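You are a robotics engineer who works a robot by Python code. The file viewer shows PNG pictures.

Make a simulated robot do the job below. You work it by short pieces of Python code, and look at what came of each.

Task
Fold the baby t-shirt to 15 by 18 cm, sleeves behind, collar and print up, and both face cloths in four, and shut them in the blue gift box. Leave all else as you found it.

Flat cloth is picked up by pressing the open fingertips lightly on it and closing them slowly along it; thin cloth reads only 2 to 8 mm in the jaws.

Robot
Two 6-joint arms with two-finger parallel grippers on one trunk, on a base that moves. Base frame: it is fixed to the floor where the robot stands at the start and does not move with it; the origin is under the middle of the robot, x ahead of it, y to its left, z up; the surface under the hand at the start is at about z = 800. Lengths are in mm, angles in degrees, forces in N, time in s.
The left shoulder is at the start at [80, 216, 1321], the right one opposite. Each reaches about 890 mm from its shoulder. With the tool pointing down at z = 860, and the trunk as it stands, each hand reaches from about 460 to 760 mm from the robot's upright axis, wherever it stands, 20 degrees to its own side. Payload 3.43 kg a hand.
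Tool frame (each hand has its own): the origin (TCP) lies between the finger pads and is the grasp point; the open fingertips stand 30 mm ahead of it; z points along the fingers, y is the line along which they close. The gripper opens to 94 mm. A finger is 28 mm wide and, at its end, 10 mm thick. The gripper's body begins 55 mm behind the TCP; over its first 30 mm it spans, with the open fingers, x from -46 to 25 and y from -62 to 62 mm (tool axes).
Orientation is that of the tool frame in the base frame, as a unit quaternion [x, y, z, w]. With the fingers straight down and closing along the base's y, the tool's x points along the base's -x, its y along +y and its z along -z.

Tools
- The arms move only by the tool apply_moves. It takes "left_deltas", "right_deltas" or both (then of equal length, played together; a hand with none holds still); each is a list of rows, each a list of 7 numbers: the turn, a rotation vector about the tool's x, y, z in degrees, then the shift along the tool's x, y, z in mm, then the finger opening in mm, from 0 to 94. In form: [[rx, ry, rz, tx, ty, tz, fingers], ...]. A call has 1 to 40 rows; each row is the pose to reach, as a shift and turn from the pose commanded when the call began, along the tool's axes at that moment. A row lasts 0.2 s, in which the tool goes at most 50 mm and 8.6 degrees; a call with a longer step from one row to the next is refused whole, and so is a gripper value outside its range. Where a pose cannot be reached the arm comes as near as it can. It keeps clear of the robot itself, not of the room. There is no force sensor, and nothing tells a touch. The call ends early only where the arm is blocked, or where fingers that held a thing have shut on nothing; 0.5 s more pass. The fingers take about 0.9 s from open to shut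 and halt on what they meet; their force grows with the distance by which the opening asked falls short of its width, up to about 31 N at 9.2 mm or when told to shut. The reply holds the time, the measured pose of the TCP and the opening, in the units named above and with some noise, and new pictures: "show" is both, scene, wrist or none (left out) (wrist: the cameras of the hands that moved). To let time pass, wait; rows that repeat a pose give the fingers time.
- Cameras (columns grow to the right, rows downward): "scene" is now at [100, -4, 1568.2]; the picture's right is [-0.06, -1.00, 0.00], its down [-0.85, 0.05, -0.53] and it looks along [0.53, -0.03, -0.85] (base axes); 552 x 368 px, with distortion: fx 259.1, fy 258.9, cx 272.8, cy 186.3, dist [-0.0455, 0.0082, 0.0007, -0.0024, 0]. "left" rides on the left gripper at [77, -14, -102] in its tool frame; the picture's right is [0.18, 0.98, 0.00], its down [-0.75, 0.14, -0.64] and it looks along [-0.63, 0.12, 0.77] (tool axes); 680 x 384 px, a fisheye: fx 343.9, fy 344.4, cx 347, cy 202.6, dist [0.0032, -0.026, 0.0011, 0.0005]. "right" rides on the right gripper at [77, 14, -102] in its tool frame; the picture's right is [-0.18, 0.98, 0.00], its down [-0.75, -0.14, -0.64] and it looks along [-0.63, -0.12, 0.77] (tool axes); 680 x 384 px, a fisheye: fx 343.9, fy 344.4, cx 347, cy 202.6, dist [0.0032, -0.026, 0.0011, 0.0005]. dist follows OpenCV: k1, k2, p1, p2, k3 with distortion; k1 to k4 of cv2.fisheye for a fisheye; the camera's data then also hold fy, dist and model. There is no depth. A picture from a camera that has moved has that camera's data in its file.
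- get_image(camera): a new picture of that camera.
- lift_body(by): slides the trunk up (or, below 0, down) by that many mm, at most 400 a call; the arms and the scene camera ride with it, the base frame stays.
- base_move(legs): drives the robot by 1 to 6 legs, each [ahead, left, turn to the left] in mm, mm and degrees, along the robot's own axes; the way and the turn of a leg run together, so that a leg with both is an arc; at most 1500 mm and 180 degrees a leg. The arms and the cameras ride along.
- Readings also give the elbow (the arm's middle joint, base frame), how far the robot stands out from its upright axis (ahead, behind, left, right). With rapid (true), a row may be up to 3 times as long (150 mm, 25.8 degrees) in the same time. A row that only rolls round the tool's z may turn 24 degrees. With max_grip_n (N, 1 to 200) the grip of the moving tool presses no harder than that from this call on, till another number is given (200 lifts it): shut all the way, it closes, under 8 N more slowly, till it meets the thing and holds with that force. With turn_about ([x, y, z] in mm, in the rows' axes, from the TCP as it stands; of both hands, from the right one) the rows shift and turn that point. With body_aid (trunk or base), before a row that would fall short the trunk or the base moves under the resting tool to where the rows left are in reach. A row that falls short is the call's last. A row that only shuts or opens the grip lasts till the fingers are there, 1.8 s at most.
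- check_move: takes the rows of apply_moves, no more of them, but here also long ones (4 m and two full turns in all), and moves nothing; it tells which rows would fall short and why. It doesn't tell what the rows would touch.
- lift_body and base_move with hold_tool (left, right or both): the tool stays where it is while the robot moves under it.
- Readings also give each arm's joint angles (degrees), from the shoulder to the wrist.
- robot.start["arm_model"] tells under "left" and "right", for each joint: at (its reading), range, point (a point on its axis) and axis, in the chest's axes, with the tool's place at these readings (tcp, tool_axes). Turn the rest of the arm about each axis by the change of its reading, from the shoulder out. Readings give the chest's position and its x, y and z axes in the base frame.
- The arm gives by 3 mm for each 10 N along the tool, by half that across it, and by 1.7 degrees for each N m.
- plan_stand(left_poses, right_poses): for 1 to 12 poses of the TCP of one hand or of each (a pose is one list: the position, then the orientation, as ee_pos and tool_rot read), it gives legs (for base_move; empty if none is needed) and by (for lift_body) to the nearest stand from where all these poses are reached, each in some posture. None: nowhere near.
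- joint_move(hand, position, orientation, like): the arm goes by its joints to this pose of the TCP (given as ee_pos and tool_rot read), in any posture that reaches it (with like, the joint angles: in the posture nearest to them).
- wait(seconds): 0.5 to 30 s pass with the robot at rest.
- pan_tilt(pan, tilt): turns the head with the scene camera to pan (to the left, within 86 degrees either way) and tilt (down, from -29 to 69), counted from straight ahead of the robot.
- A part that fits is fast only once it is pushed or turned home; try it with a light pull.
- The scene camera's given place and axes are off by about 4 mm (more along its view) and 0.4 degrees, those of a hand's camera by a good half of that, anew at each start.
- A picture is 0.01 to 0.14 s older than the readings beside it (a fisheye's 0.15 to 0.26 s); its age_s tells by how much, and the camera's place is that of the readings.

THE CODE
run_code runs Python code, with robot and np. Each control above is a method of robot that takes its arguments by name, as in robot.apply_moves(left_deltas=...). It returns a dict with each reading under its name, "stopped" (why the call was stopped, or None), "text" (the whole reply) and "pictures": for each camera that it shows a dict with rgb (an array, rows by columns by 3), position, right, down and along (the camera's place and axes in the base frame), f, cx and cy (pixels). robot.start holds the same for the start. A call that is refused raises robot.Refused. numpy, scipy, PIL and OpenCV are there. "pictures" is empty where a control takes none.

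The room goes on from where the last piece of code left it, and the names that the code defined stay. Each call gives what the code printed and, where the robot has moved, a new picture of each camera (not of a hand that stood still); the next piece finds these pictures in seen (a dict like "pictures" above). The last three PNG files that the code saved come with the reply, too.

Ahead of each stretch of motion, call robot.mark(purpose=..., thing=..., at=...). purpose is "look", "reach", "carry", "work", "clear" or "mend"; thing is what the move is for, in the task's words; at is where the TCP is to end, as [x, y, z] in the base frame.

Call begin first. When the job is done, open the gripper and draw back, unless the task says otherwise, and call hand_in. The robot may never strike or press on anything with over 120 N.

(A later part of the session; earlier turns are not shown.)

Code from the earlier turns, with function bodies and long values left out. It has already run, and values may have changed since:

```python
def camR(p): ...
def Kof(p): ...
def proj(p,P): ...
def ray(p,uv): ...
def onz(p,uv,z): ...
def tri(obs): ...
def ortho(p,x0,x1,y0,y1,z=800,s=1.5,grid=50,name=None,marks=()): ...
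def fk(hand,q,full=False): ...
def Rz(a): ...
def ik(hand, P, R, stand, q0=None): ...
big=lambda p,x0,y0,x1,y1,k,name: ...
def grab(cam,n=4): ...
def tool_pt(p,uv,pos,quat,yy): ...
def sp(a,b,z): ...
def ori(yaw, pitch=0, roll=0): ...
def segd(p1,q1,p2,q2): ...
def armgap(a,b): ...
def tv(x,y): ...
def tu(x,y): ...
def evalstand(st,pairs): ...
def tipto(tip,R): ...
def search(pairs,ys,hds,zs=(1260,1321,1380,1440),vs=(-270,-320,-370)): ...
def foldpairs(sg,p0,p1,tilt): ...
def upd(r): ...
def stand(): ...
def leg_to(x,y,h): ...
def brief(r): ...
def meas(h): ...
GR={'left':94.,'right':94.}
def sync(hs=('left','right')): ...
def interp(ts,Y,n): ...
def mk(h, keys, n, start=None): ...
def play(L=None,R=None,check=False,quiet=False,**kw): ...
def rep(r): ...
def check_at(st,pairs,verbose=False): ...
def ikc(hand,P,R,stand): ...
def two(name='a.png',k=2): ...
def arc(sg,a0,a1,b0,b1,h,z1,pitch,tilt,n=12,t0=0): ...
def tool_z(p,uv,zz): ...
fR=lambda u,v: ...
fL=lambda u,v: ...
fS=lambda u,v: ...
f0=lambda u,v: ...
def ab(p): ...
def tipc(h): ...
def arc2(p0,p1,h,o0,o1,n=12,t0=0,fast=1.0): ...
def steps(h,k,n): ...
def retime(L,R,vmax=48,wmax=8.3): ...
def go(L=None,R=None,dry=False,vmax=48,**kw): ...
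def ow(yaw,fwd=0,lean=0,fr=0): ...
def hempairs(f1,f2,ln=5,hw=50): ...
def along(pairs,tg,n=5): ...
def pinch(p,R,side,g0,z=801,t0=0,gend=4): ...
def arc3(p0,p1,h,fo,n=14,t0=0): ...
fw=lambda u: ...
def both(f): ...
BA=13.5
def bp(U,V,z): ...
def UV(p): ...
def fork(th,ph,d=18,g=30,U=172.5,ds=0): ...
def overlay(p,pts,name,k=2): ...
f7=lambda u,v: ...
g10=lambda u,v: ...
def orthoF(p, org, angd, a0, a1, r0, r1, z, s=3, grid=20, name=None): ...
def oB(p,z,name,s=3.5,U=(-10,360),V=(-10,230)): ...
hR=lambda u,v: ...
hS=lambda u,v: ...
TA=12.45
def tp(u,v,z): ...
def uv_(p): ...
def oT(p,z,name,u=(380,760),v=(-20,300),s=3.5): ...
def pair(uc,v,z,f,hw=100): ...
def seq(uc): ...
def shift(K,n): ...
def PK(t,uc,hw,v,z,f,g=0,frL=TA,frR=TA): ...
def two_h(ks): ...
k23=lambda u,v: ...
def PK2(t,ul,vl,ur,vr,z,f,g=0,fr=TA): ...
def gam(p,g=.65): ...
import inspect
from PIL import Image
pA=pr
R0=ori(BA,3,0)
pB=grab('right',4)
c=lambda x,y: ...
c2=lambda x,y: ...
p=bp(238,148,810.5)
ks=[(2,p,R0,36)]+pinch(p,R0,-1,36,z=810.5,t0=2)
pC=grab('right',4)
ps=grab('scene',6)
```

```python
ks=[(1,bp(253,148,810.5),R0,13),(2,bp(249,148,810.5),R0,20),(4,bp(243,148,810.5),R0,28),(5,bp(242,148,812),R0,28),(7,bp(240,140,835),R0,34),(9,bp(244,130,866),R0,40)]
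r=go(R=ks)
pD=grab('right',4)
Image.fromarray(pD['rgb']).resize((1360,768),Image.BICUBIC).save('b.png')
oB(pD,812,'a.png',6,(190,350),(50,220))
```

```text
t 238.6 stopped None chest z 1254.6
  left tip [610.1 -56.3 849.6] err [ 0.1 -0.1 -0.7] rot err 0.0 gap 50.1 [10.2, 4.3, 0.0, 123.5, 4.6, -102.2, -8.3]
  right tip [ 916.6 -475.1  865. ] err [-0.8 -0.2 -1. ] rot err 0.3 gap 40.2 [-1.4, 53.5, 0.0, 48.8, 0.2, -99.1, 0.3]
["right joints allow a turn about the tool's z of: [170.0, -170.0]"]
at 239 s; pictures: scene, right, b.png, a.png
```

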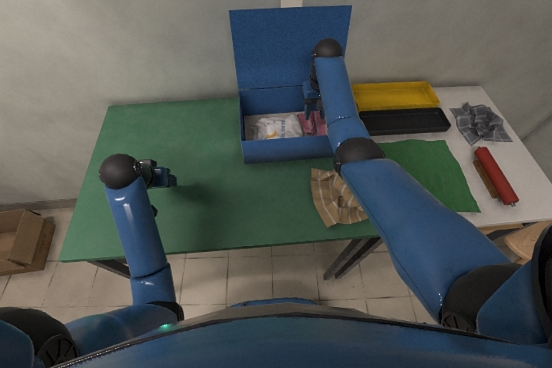

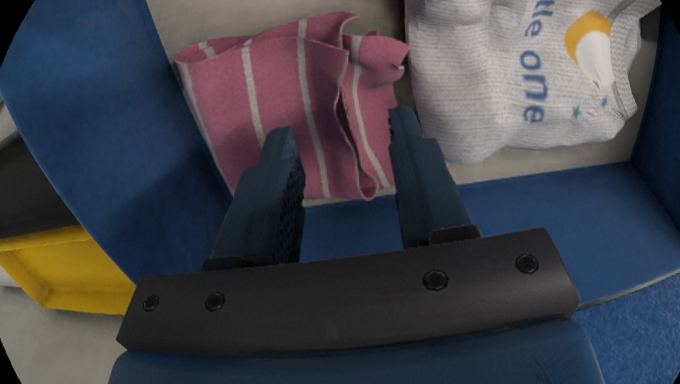

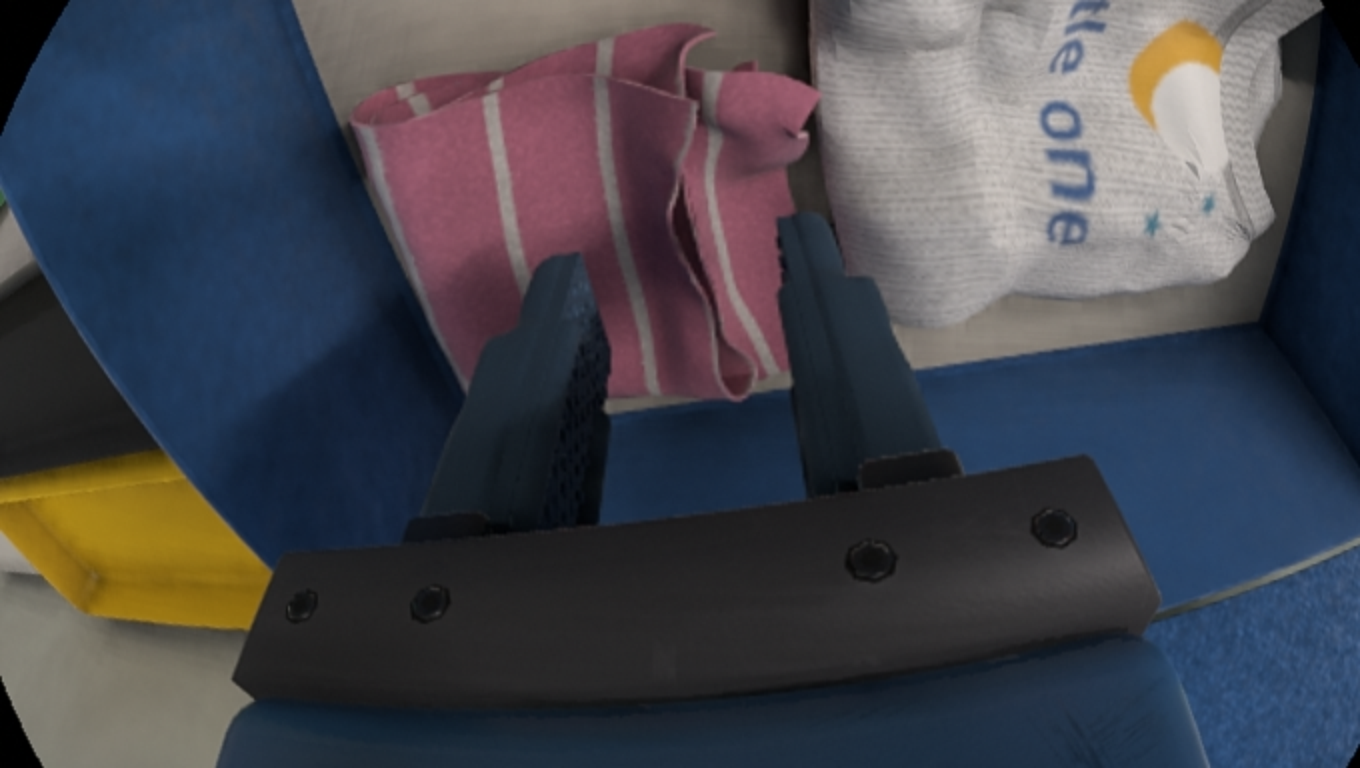

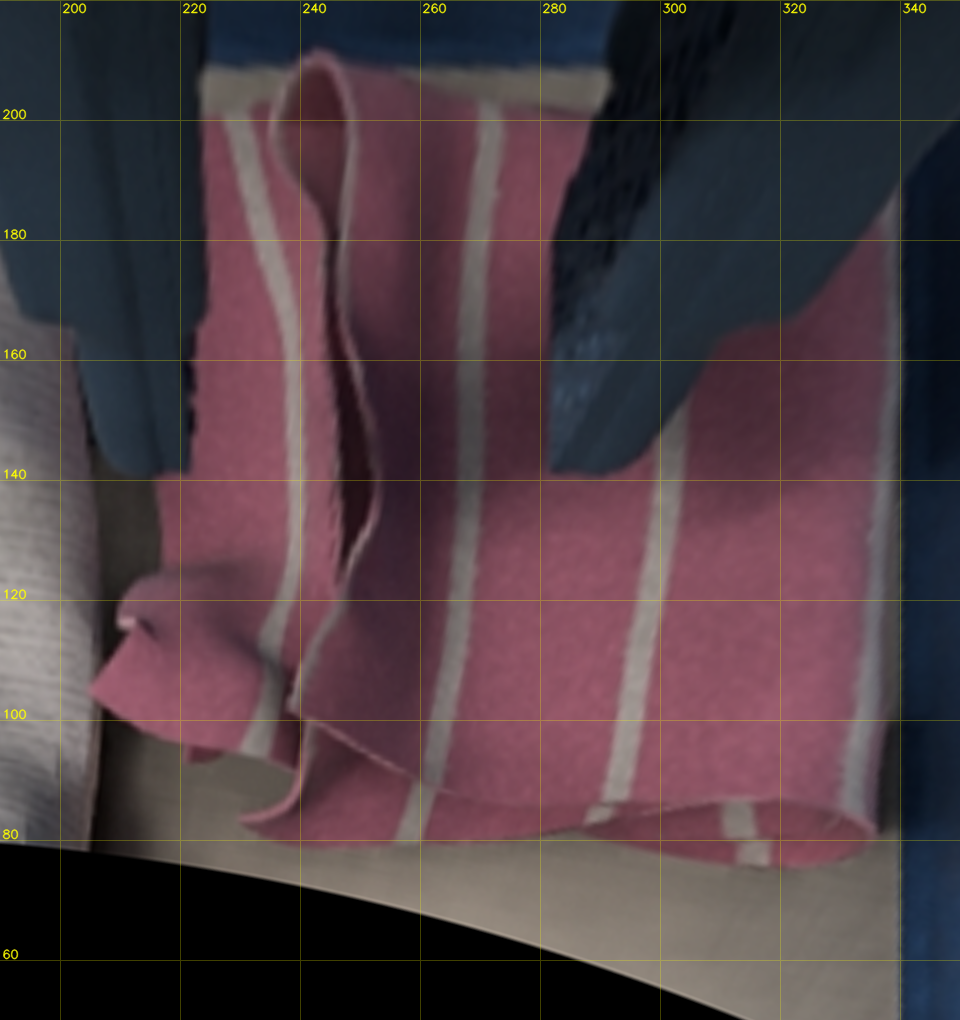

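```python
robot.mark(purpose='mend',thing='pink face cloth',at=list(map(float,tipto(bp(222,150,816),R0)[0])))
ks=[(2,bp(248,148,838),R0,38),(4,bp(249,150,823.5),R0,38),(5,bp(249,150,823.5),R0,30),(9,bp(251,150,823.5),R0,0),(10,bp(251,150,823.5),R0,0)]
r=go(R=ks)
pE=grab('right',4)
Image.fromarray(pE['rgb']).resize((1360,768),Image.BICUBIC).save('b.png')
oB(pE,812,'a.png',6,(190,350),(50,220))
```

```text
t 242.2 stopped None chest z 1254.6
  left tip [610.1 -56.3 849.6] err [ 0.1 -0.1 -0.7] rot err 0.0 gap 50.1 [10.2, 4.3, 0.0, 123.5, 4.6, -102.2, -8.3]
  right tip [ 938.5 -476.4  822.5] err [ 0.1  0.6 -1. ] rot err 0.2 gap 3.2 [-0.8, 63.1, 0.0, 21.5, 0.3, -81.6, -0.4]
["right joints allow a turn about the tool's z of: [170.0, -170.0]"]
at 242 s; pictures: scene, right, b.png, a.png
```

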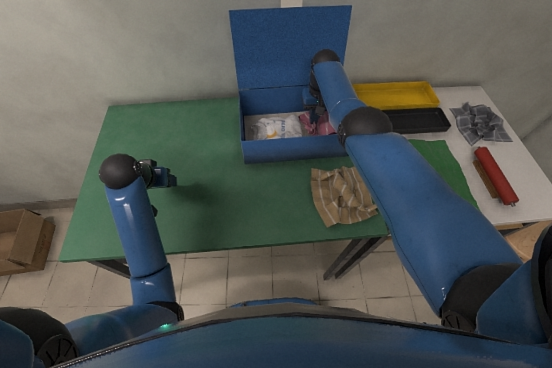

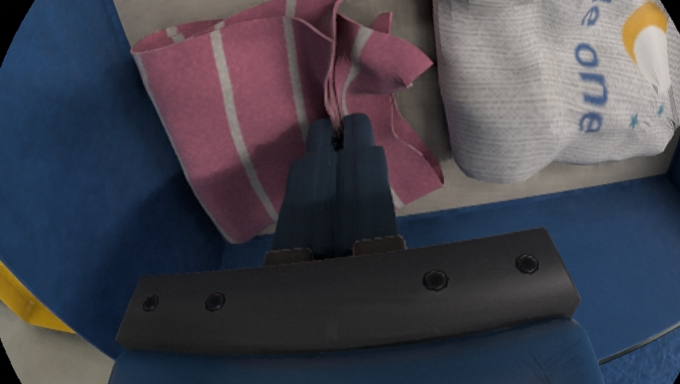

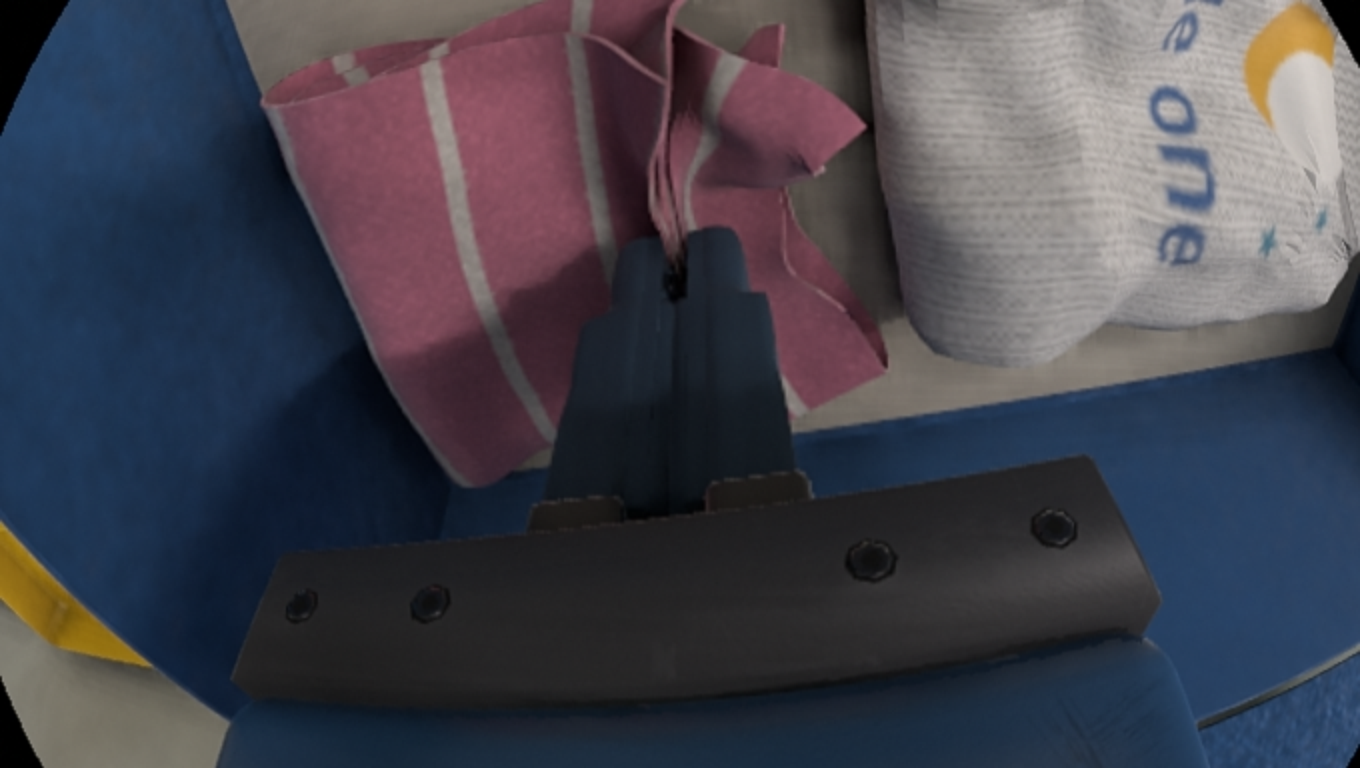

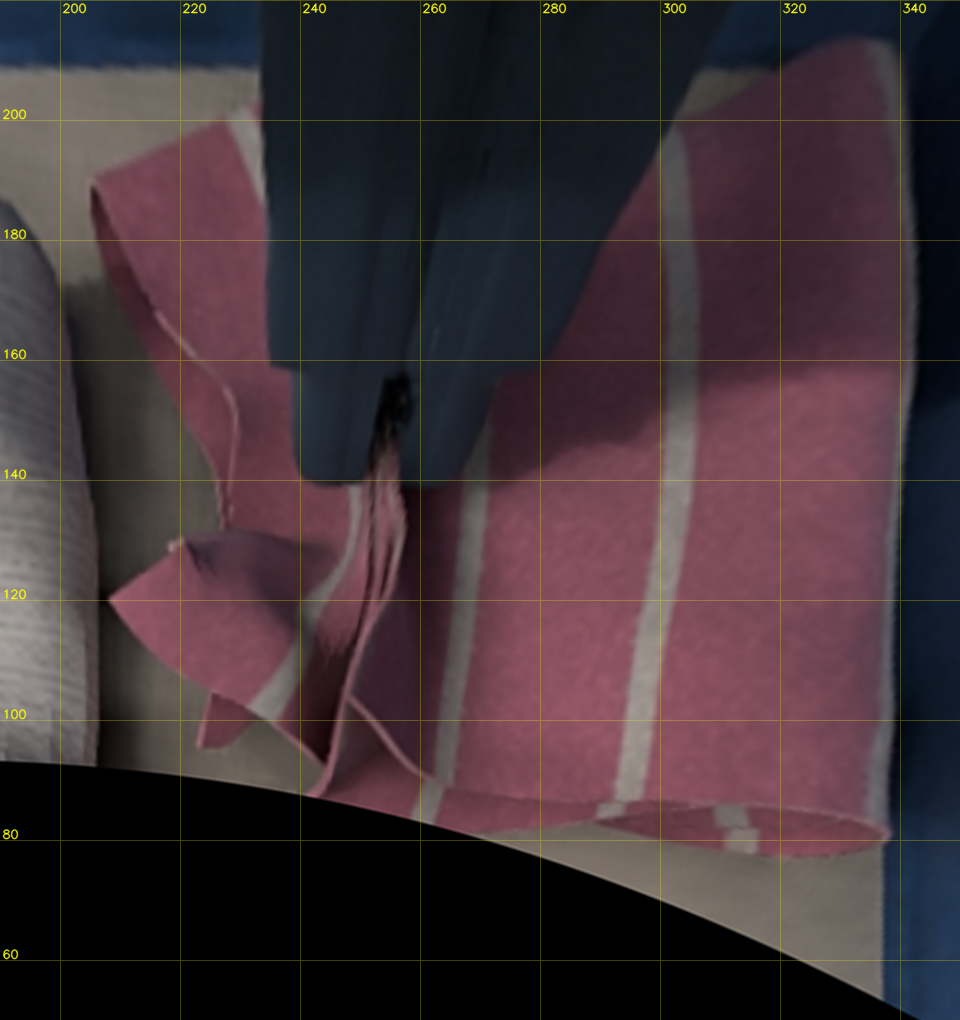

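```python
pE=grab('right',8)
q=dict(pE);
big(pE,280,0,440,170,7,'c.png')
big(pD,290,0,450,210,6,'b.png')
```

```text
at 242 s; pictures: c.png, b.png
```

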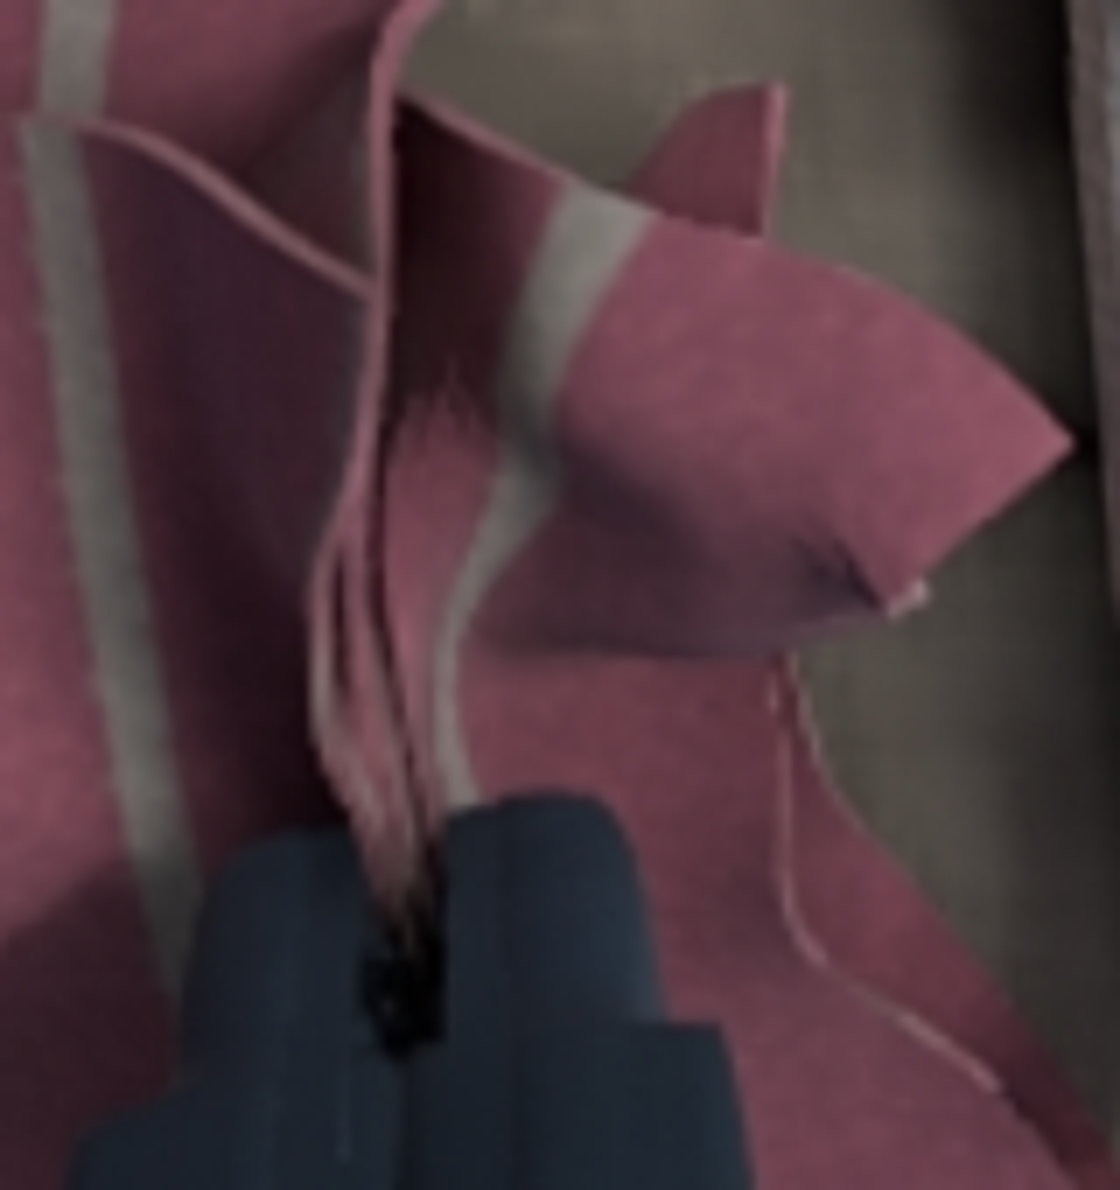

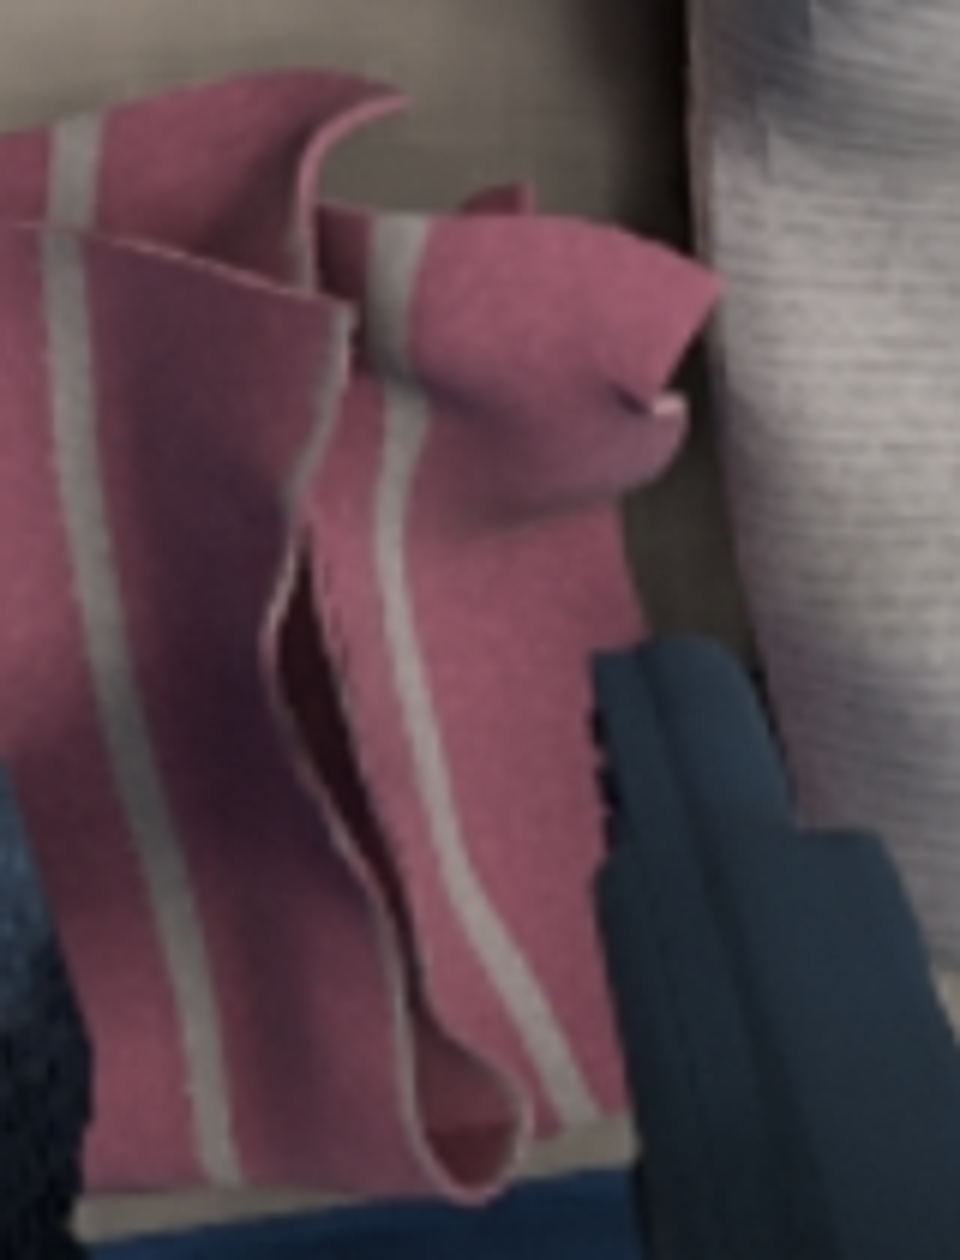

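```python
R6=ori(BA,3,6)
ks=[(2,bp(243,150,818),R6,0),(4,bp(238.5,150,816.5),R6,13),(5,bp(236,150,816),R6,13),(8,bp(222,150,815.5),R6,13),(10,bp(224,143,836),R6,16),(12,bp(240,130,864),R0,40),(13,bp(240,130,864),R0,40)]
r=go(R=ks)
pF=grab('right',4)
Image.fromarray(pF['rgb']).resize((1360,768),Image.BICUBIC).save('b.png')
oB(pF,812,'a.png',6,(190,350),(50,220))
ps=grab('scene',6); oB(ps,815,'c.png',5,(170,350),(50,230))
```

```text
t 245.0 stopped None chest z 1255.0
  left tip [609.9 -56.1 849.6] err [-0.1  0.1 -0.7] rot err 0.0 gap 50.1 [10.2, 4.2, 0.0, 123.4, 4.6, -102.1, -8.3]
  right tip [ 916.4 -471.4  862.8] err [-0.1 -0.4 -1.2] rot err 0.3 gap 39.7 [-1.7, 53.6, 0.0, 48.0, 0.2, -98.5, 0.7]
["right joints allow a turn about the tool's z of: [170.0, -170.0]"]
at 245 s; pictures: scene, right, b.png, a.png, c.png
```

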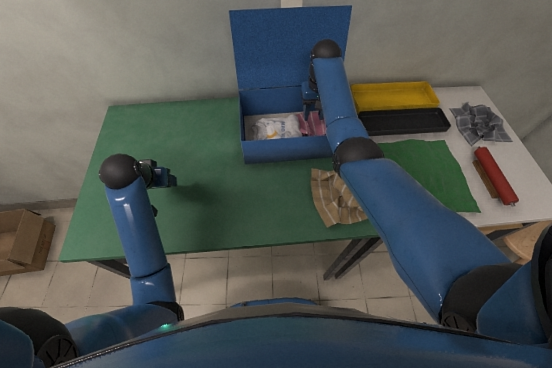

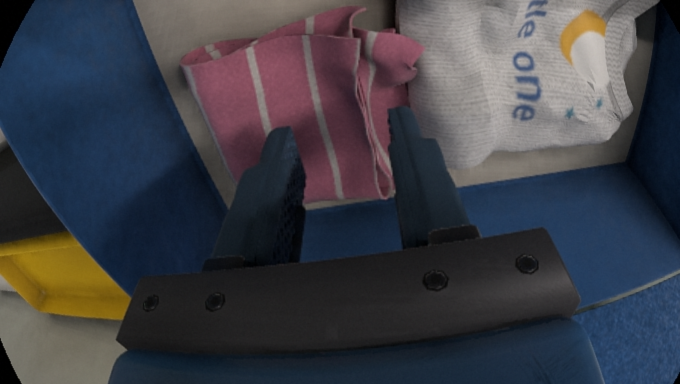

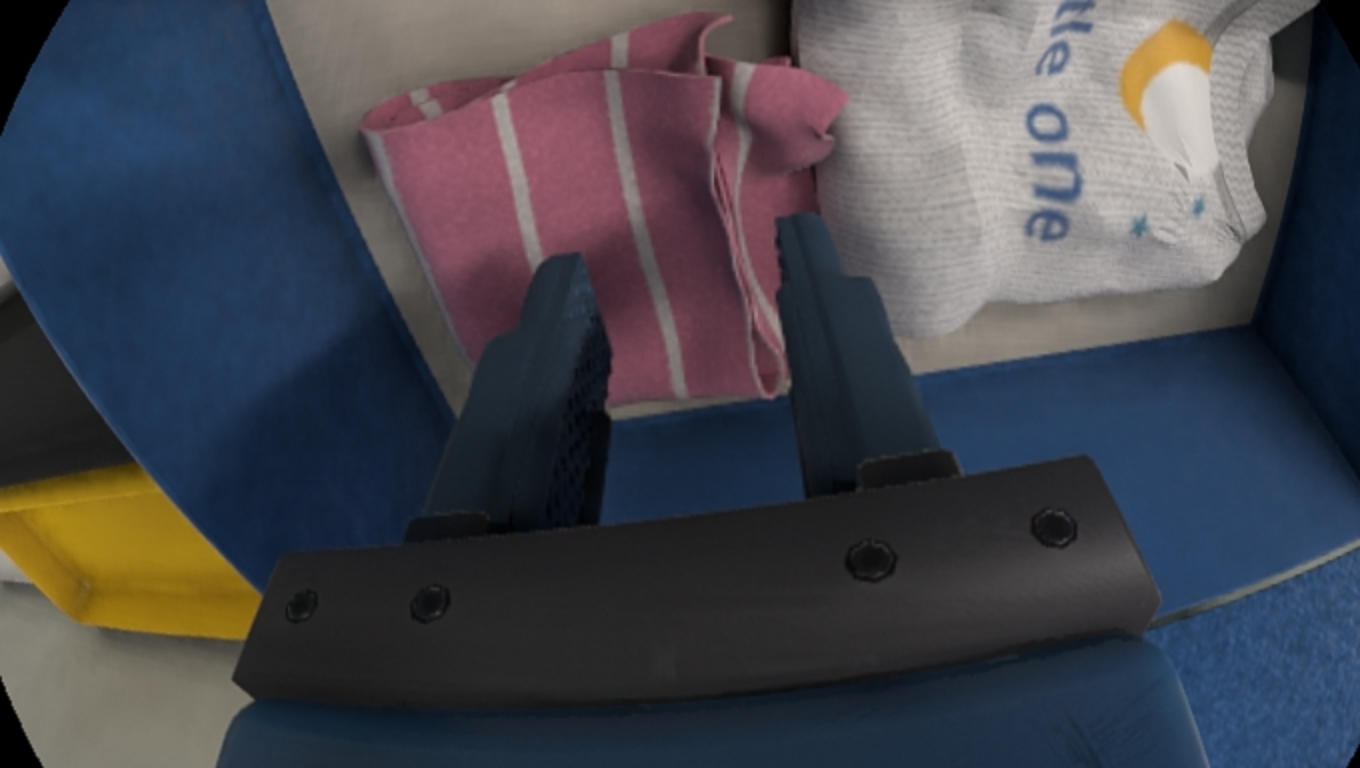

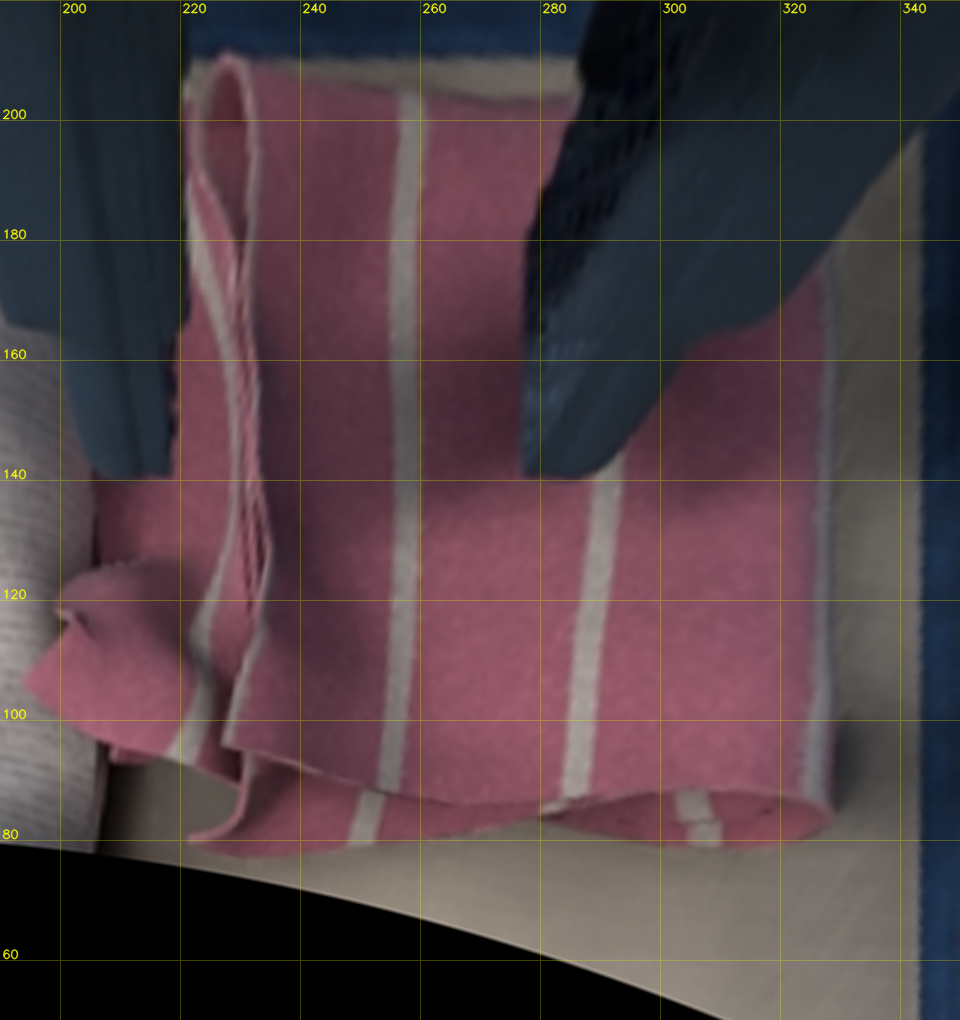

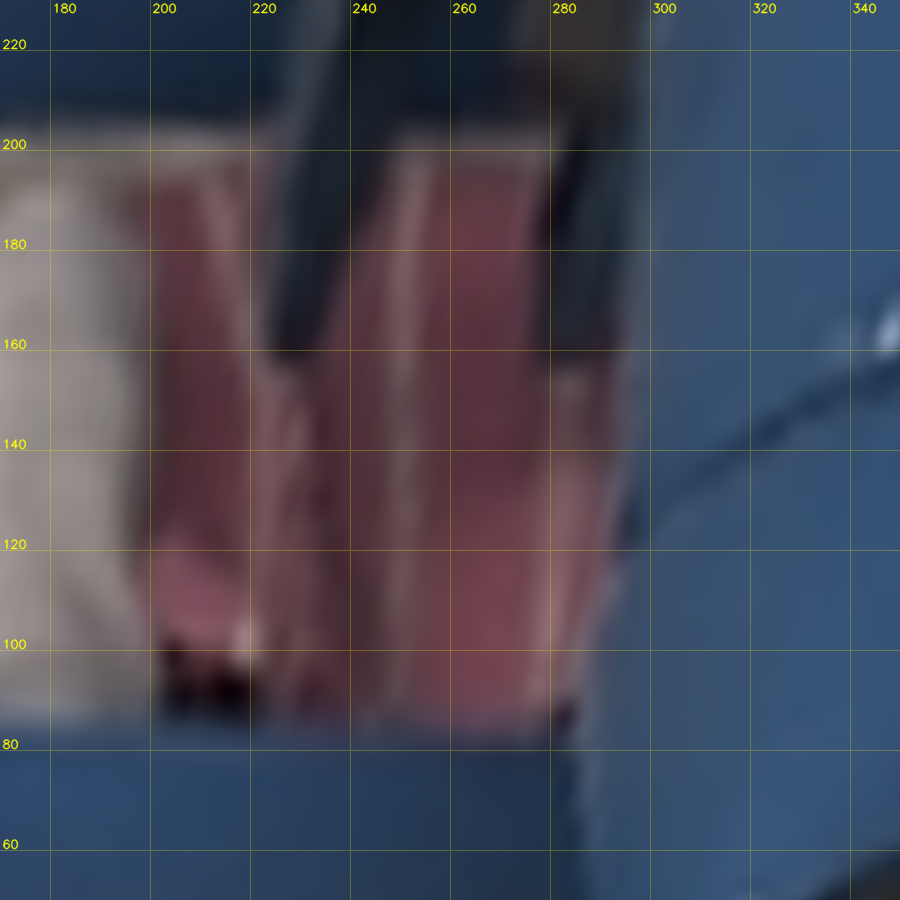

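```python
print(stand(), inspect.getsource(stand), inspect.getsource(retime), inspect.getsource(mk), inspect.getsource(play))
s0=stand()
for ch in (1255,1290,1320,1350):
    st=(s0[0],s0[1],s0[2],ch)
    out=[]
    for h,u,v,z,R in [('left',753,227,803,ow(-90,12,0,TA)),('left',753,209,799,ow(-90,-2,0,TA)),('left',753,193,799,ow(-90,-2,0,TA)),('right',879,225,803,ow(90,12,0,TA)),('right',879,207,799,ow(90,-2,0,TA)),('right',879,191,799,ow(90,-2,0,TA)),
                      ('left',753,210,860,ow(-90,12,0,TA)),('right',879,210,860,ow(90,12,0,TA)),('right',820,260,945,ow(45,20,0,TA))]:
        P,R_=tipto(tp(u,v,z),R);q,m,p=ikc(h,P,R_,st);out.append(None if q is None else round(m))
    print(ch,out)
```

```text
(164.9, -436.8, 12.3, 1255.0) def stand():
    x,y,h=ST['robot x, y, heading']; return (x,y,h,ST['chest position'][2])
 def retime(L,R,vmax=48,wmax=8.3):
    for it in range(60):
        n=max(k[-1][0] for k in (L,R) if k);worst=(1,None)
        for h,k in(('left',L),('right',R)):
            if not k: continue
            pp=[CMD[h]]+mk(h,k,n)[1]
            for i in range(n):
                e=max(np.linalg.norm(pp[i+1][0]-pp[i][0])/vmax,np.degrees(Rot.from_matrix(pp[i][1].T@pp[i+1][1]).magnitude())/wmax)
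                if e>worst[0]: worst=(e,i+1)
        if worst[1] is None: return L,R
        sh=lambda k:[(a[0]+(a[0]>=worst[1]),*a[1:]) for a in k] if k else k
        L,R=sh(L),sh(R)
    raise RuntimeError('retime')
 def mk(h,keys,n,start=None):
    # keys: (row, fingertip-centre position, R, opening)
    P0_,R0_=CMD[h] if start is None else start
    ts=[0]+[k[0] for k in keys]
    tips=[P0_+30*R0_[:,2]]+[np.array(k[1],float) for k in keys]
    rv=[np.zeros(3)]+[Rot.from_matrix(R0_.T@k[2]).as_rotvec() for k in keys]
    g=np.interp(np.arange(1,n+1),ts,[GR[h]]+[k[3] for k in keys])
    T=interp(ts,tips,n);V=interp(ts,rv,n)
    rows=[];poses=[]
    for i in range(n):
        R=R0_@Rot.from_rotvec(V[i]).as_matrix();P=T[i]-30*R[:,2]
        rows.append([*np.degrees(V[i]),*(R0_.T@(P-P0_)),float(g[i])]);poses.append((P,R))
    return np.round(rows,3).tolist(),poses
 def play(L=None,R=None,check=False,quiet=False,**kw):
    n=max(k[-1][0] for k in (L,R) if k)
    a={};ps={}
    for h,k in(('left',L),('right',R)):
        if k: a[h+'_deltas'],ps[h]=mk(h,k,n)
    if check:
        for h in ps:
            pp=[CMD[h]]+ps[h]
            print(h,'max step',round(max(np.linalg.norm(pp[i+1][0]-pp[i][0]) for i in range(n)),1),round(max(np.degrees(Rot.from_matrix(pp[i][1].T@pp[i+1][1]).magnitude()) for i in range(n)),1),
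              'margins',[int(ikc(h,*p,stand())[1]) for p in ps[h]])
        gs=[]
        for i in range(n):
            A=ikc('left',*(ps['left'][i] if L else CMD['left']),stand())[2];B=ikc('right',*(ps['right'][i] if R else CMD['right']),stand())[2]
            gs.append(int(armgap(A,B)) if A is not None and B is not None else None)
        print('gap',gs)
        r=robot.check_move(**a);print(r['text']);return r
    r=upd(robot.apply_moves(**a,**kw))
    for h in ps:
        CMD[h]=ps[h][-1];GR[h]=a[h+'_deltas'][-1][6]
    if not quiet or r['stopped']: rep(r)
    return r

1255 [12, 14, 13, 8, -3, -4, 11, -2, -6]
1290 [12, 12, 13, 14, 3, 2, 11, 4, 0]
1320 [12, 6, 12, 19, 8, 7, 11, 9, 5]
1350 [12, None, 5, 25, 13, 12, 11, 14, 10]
at 245 s; pictures: none, as the robot has not moved
```

```python
robot.mark(purpose='reach',thing='tan face cloth',at=list(map(float,tipto(tp(879,225,803),ow(90,12,0,TA))[0])))
r=upd(robot.lift_body(by=65)); sync(); print(stand(),uv_(tipc('left')),uv_(tipc('right')),GR)
L=[(6,tp(520,170,900),ow(-45,24,0,TA),40),(13,tp(745,205,862),ow(-90,12,0,TA),34)]
R=[(3,tp(790,335,945),ow(18,10,0,TA),38),(7,tp(860,235,938),ow(55,16,0,TA),34),(13,tp(885,205,862),ow(90,12,0,TA),34)]
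go(L,R,dry=True)
```

```text
(164.8, -436.9, 12.3, 1319.4) [288.2 200.2] [759.3 410.5] {'left': 50.0, 'right': 40.0}
left max step 38.8 7.7 margins [13, 13, 13, 12, 12, 12, 11, 11, 11, 11, 11, 12, 13, 11, 11, 10]
right max step 36.5 7.5 margins [13, 7, 4, 2, 1, 1, 0, 0, 0, 0, 1, 3, 4, 6, 7, 8]
gap [327, 327, 327, 327, 309, 280, 253, 230, 208, 180, 152, 124, 98, 76, 61, 55]
every row is in reach
at 246 s; pictures: scene, right, left
```

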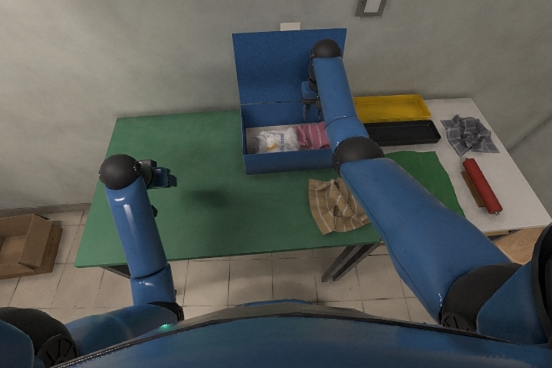

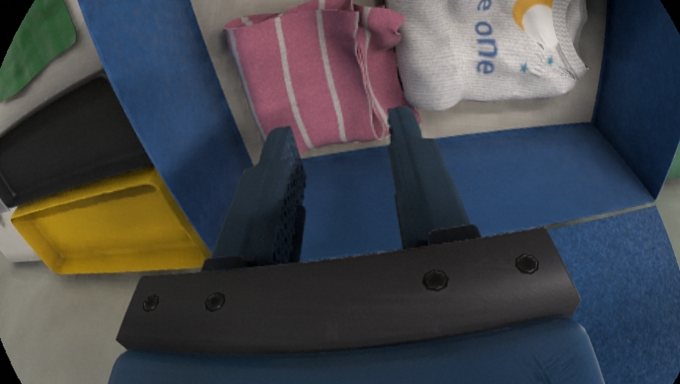

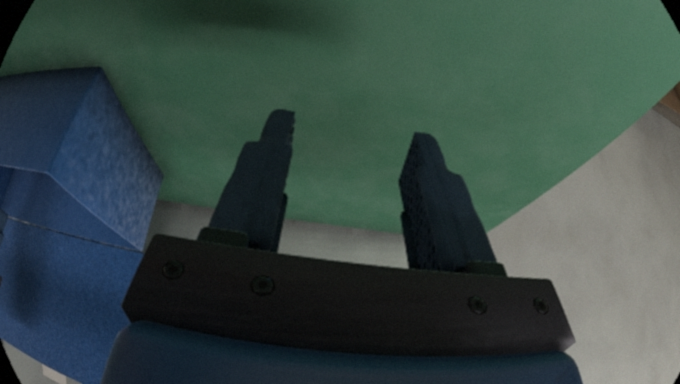

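```python
pG=grab('right',4); ps0=grab('scene',4)
L=[(6,tp(520,170,900),ow(-45,24,0,TA),40),(13,tp(745,205,862),ow(-90,12,0,TA),34)]
R=[(3,tp(790,335,943),ow(18,15,0,TA),38),(7,tp(860,238,936),ow(55,22,0,TA),34),(13,tp(885,205,862),ow(90,13,0,TA),34)]
r=go(L,R)
pl=grab('left',4);pr=grab('right',4)
oT(pl,802,'a.png',u=(680,960),v=(0,300),s=3.5)
oT(pr,802,'b.png',u=(680,960),v=(0,300),s=3.5)
oT(ps0,802,'c.png',u=(680,960),v=(0,300),s=3.5)
```

```text
t 250.1 stopped None chest z 1319.4
  left tip [ 714.1 -501.9  862.3] err [ 1.3 -0.6  0.3] rot err 0.1 gap 34.1 [-45.5, 35.6, 0.0, 69.2, -8.6, -96.2, -46.2]
  right tip [ 742.2 -638.3  862.5] err [-0.7 -0.3  0.5] rot err 0.3 gap 33.8 [15.3, 10.9, 0.0, 108.1, 3.6, -106.4, -103.7]
["left joints allow a turn about the tool's z of: [120.0, -210.0]", "right joints allow a turn about the tool's z of: [270.0, -60.0]"]
at 250 s; pictures: scene, right, left, a.png, b.png, c.png
```

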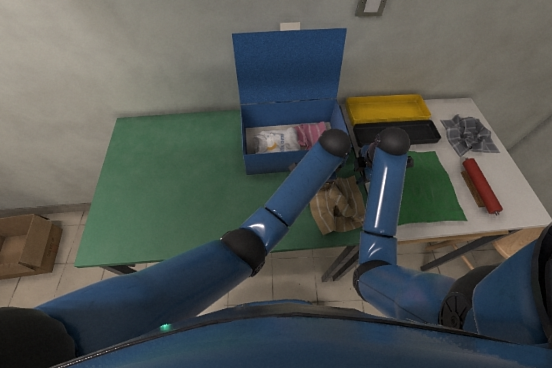

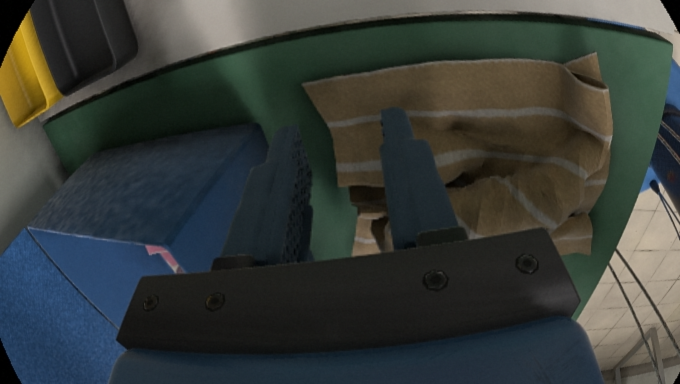

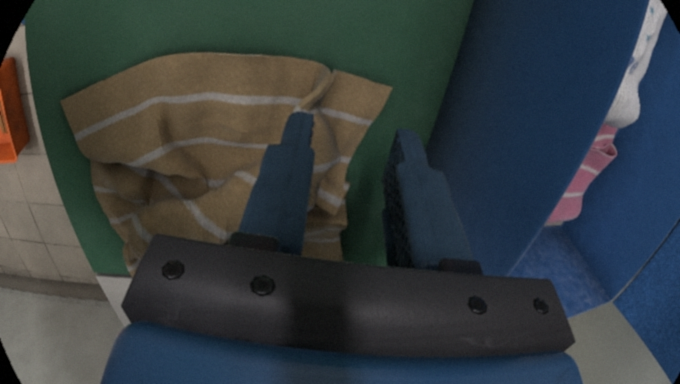

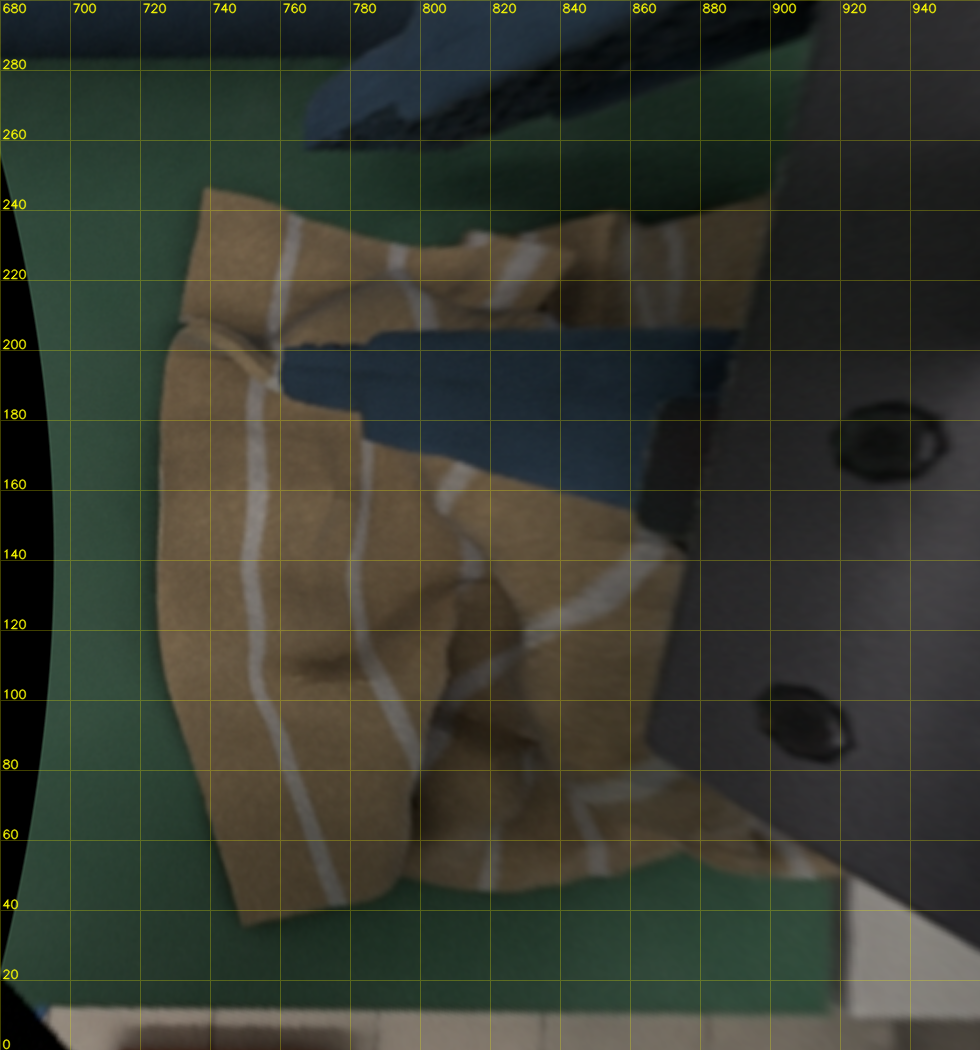

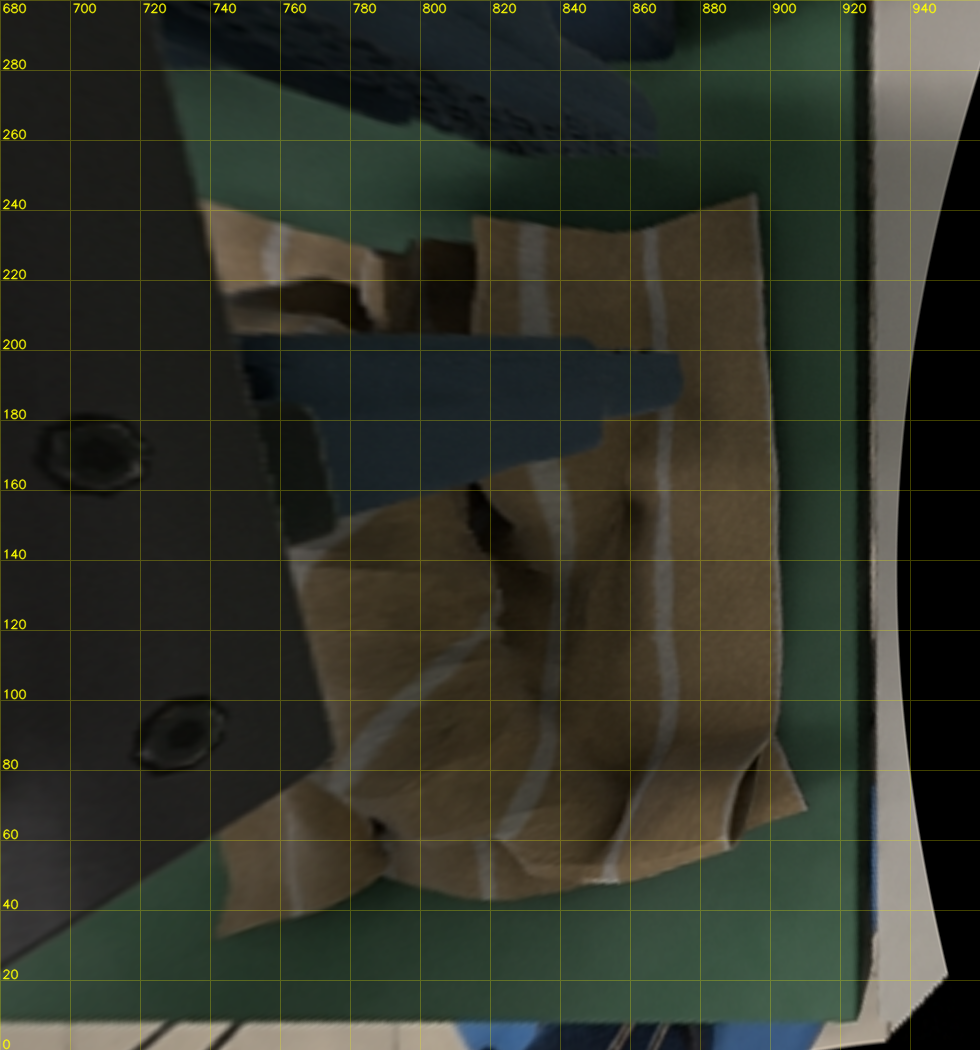

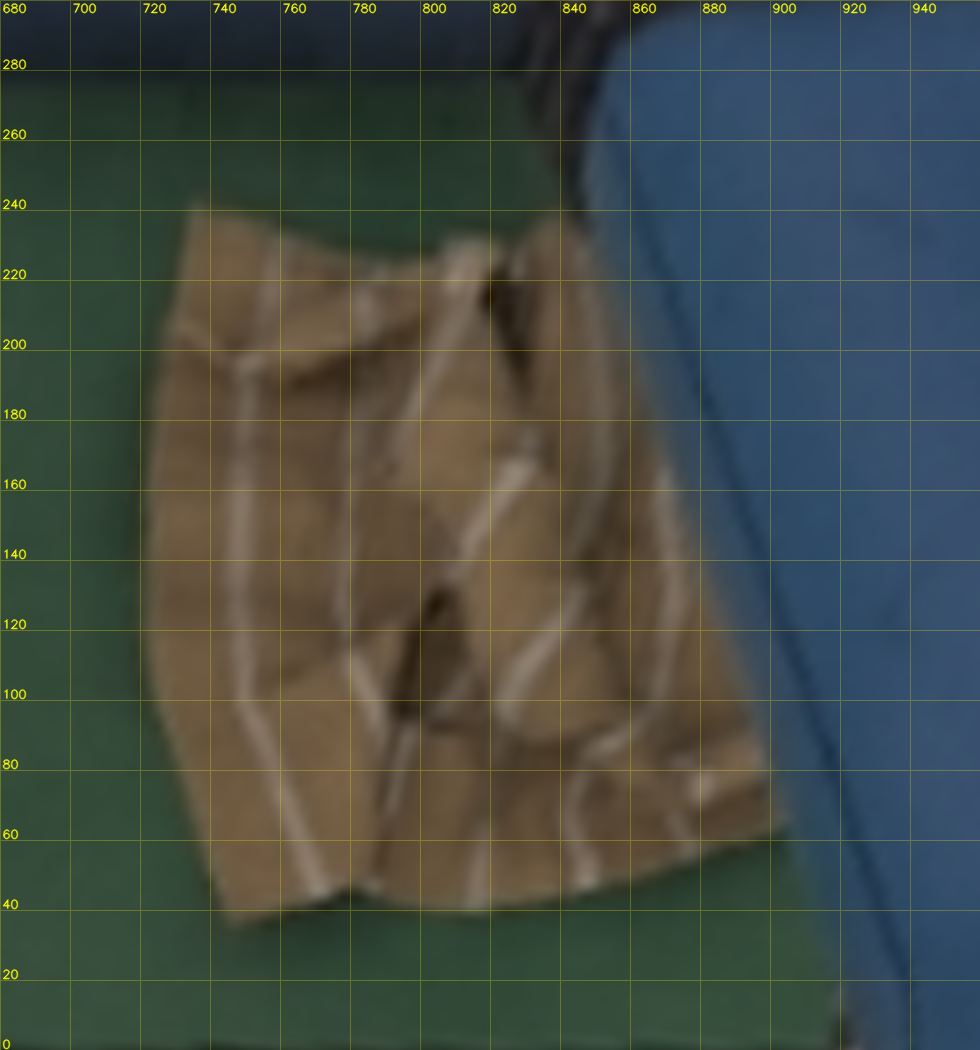

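```python
fl,fr_=TA-9,TA+9
RLa,RRa=ow(-90,12,0,fl),ow(90,12,0,fr_)
RLb,RRb=ow(-90,-2,0,fl),ow(90,-1.5,0,fr_)
pl1,pr1=tp(745,209,799),tp(886,208,799)
L=[(2,tp(750,226,826),RLa,29),(4,tp(751,233,805),RLa,29),(5,tp(751,232,805),RLa,29),(7,tp(748,219,802.5),ow(-90,6,0,fl),29),(9,pl1,RLb,29)]+pinch(pl1,RLb,-1,29,z=799,t0=9)
R=[(2,tp(883,225,826),RRa,29),(4,tp(883,232,805),RRa,29),(5,tp(883,231,805),RRa,29),(7,tp(884.5,218,802.5),ow(90,6,0,fr_),29),(9,pr1,RRb,29)]+pinch(pr1,RRb,1,29,z=799,t0=9)
robot.mark(purpose='reach',thing='tan face cloth',at=list(map(float,tipto(pr1,RRb)[0])))
go(L,R,dry=True)
```

```text
left max step 24.5 4.9 margins [11, 12, 12, 12, 12, 13, 13, 12, 8, 8, 8, 9, 10, 11, 12, 13]
right max step 24.2 4.6 margins [11, 14, 17, 18, 18, 16, 13, 10, 8, 8, 8, 8, 8, 7, 7, 7]
gap [56, 55, 54, 54, 54, 55, 55, 55, 54, 54, 55, 55, 56, 57, 58, 58]
every row is in reach
at 250 s; pictures: scene
```

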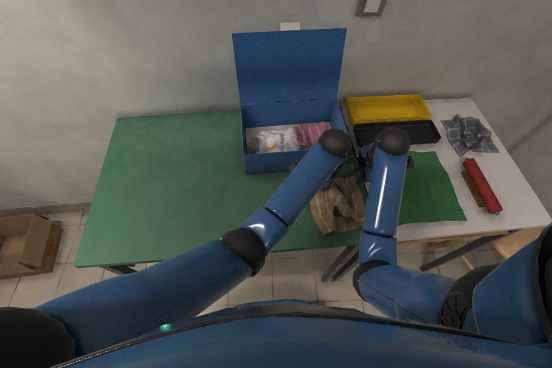

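```python
r=go(L[:5],R[:5])
pl=grab('left',4);pr=grab('right',4)
oT(pl,802,'a.png',u=(700,820),v=(150,270),s=6)
oT(pr,802,'b.png',u=(810,930),v=(150,270),s=6)
```

```text
t 252.3 stopped None chest z 1319.5
  left tip [ 719.1 -500.9  801.4] err [ 2.4 -0.4  2.4] rot err 0.2 gap 29.1 [-41.3, 47.1, 0.0, 38.0, 1.2, -86.7, -57.8]
  right tip [ 746.  -638.   801.2] err [-0.1  0.3  2.2] rot err 0.3 gap 28.6 [13.1, 17.6, 0.0, 88.2, -0.9, -107.1, -112.3]
["left joints allow a turn about the tool's z of: [110.0, -230.0]", "right joints allow a turn about the tool's z of: [280.0, -60.0]"]
at 252 s; pictures: scene, right, left, a.png, b.png
```

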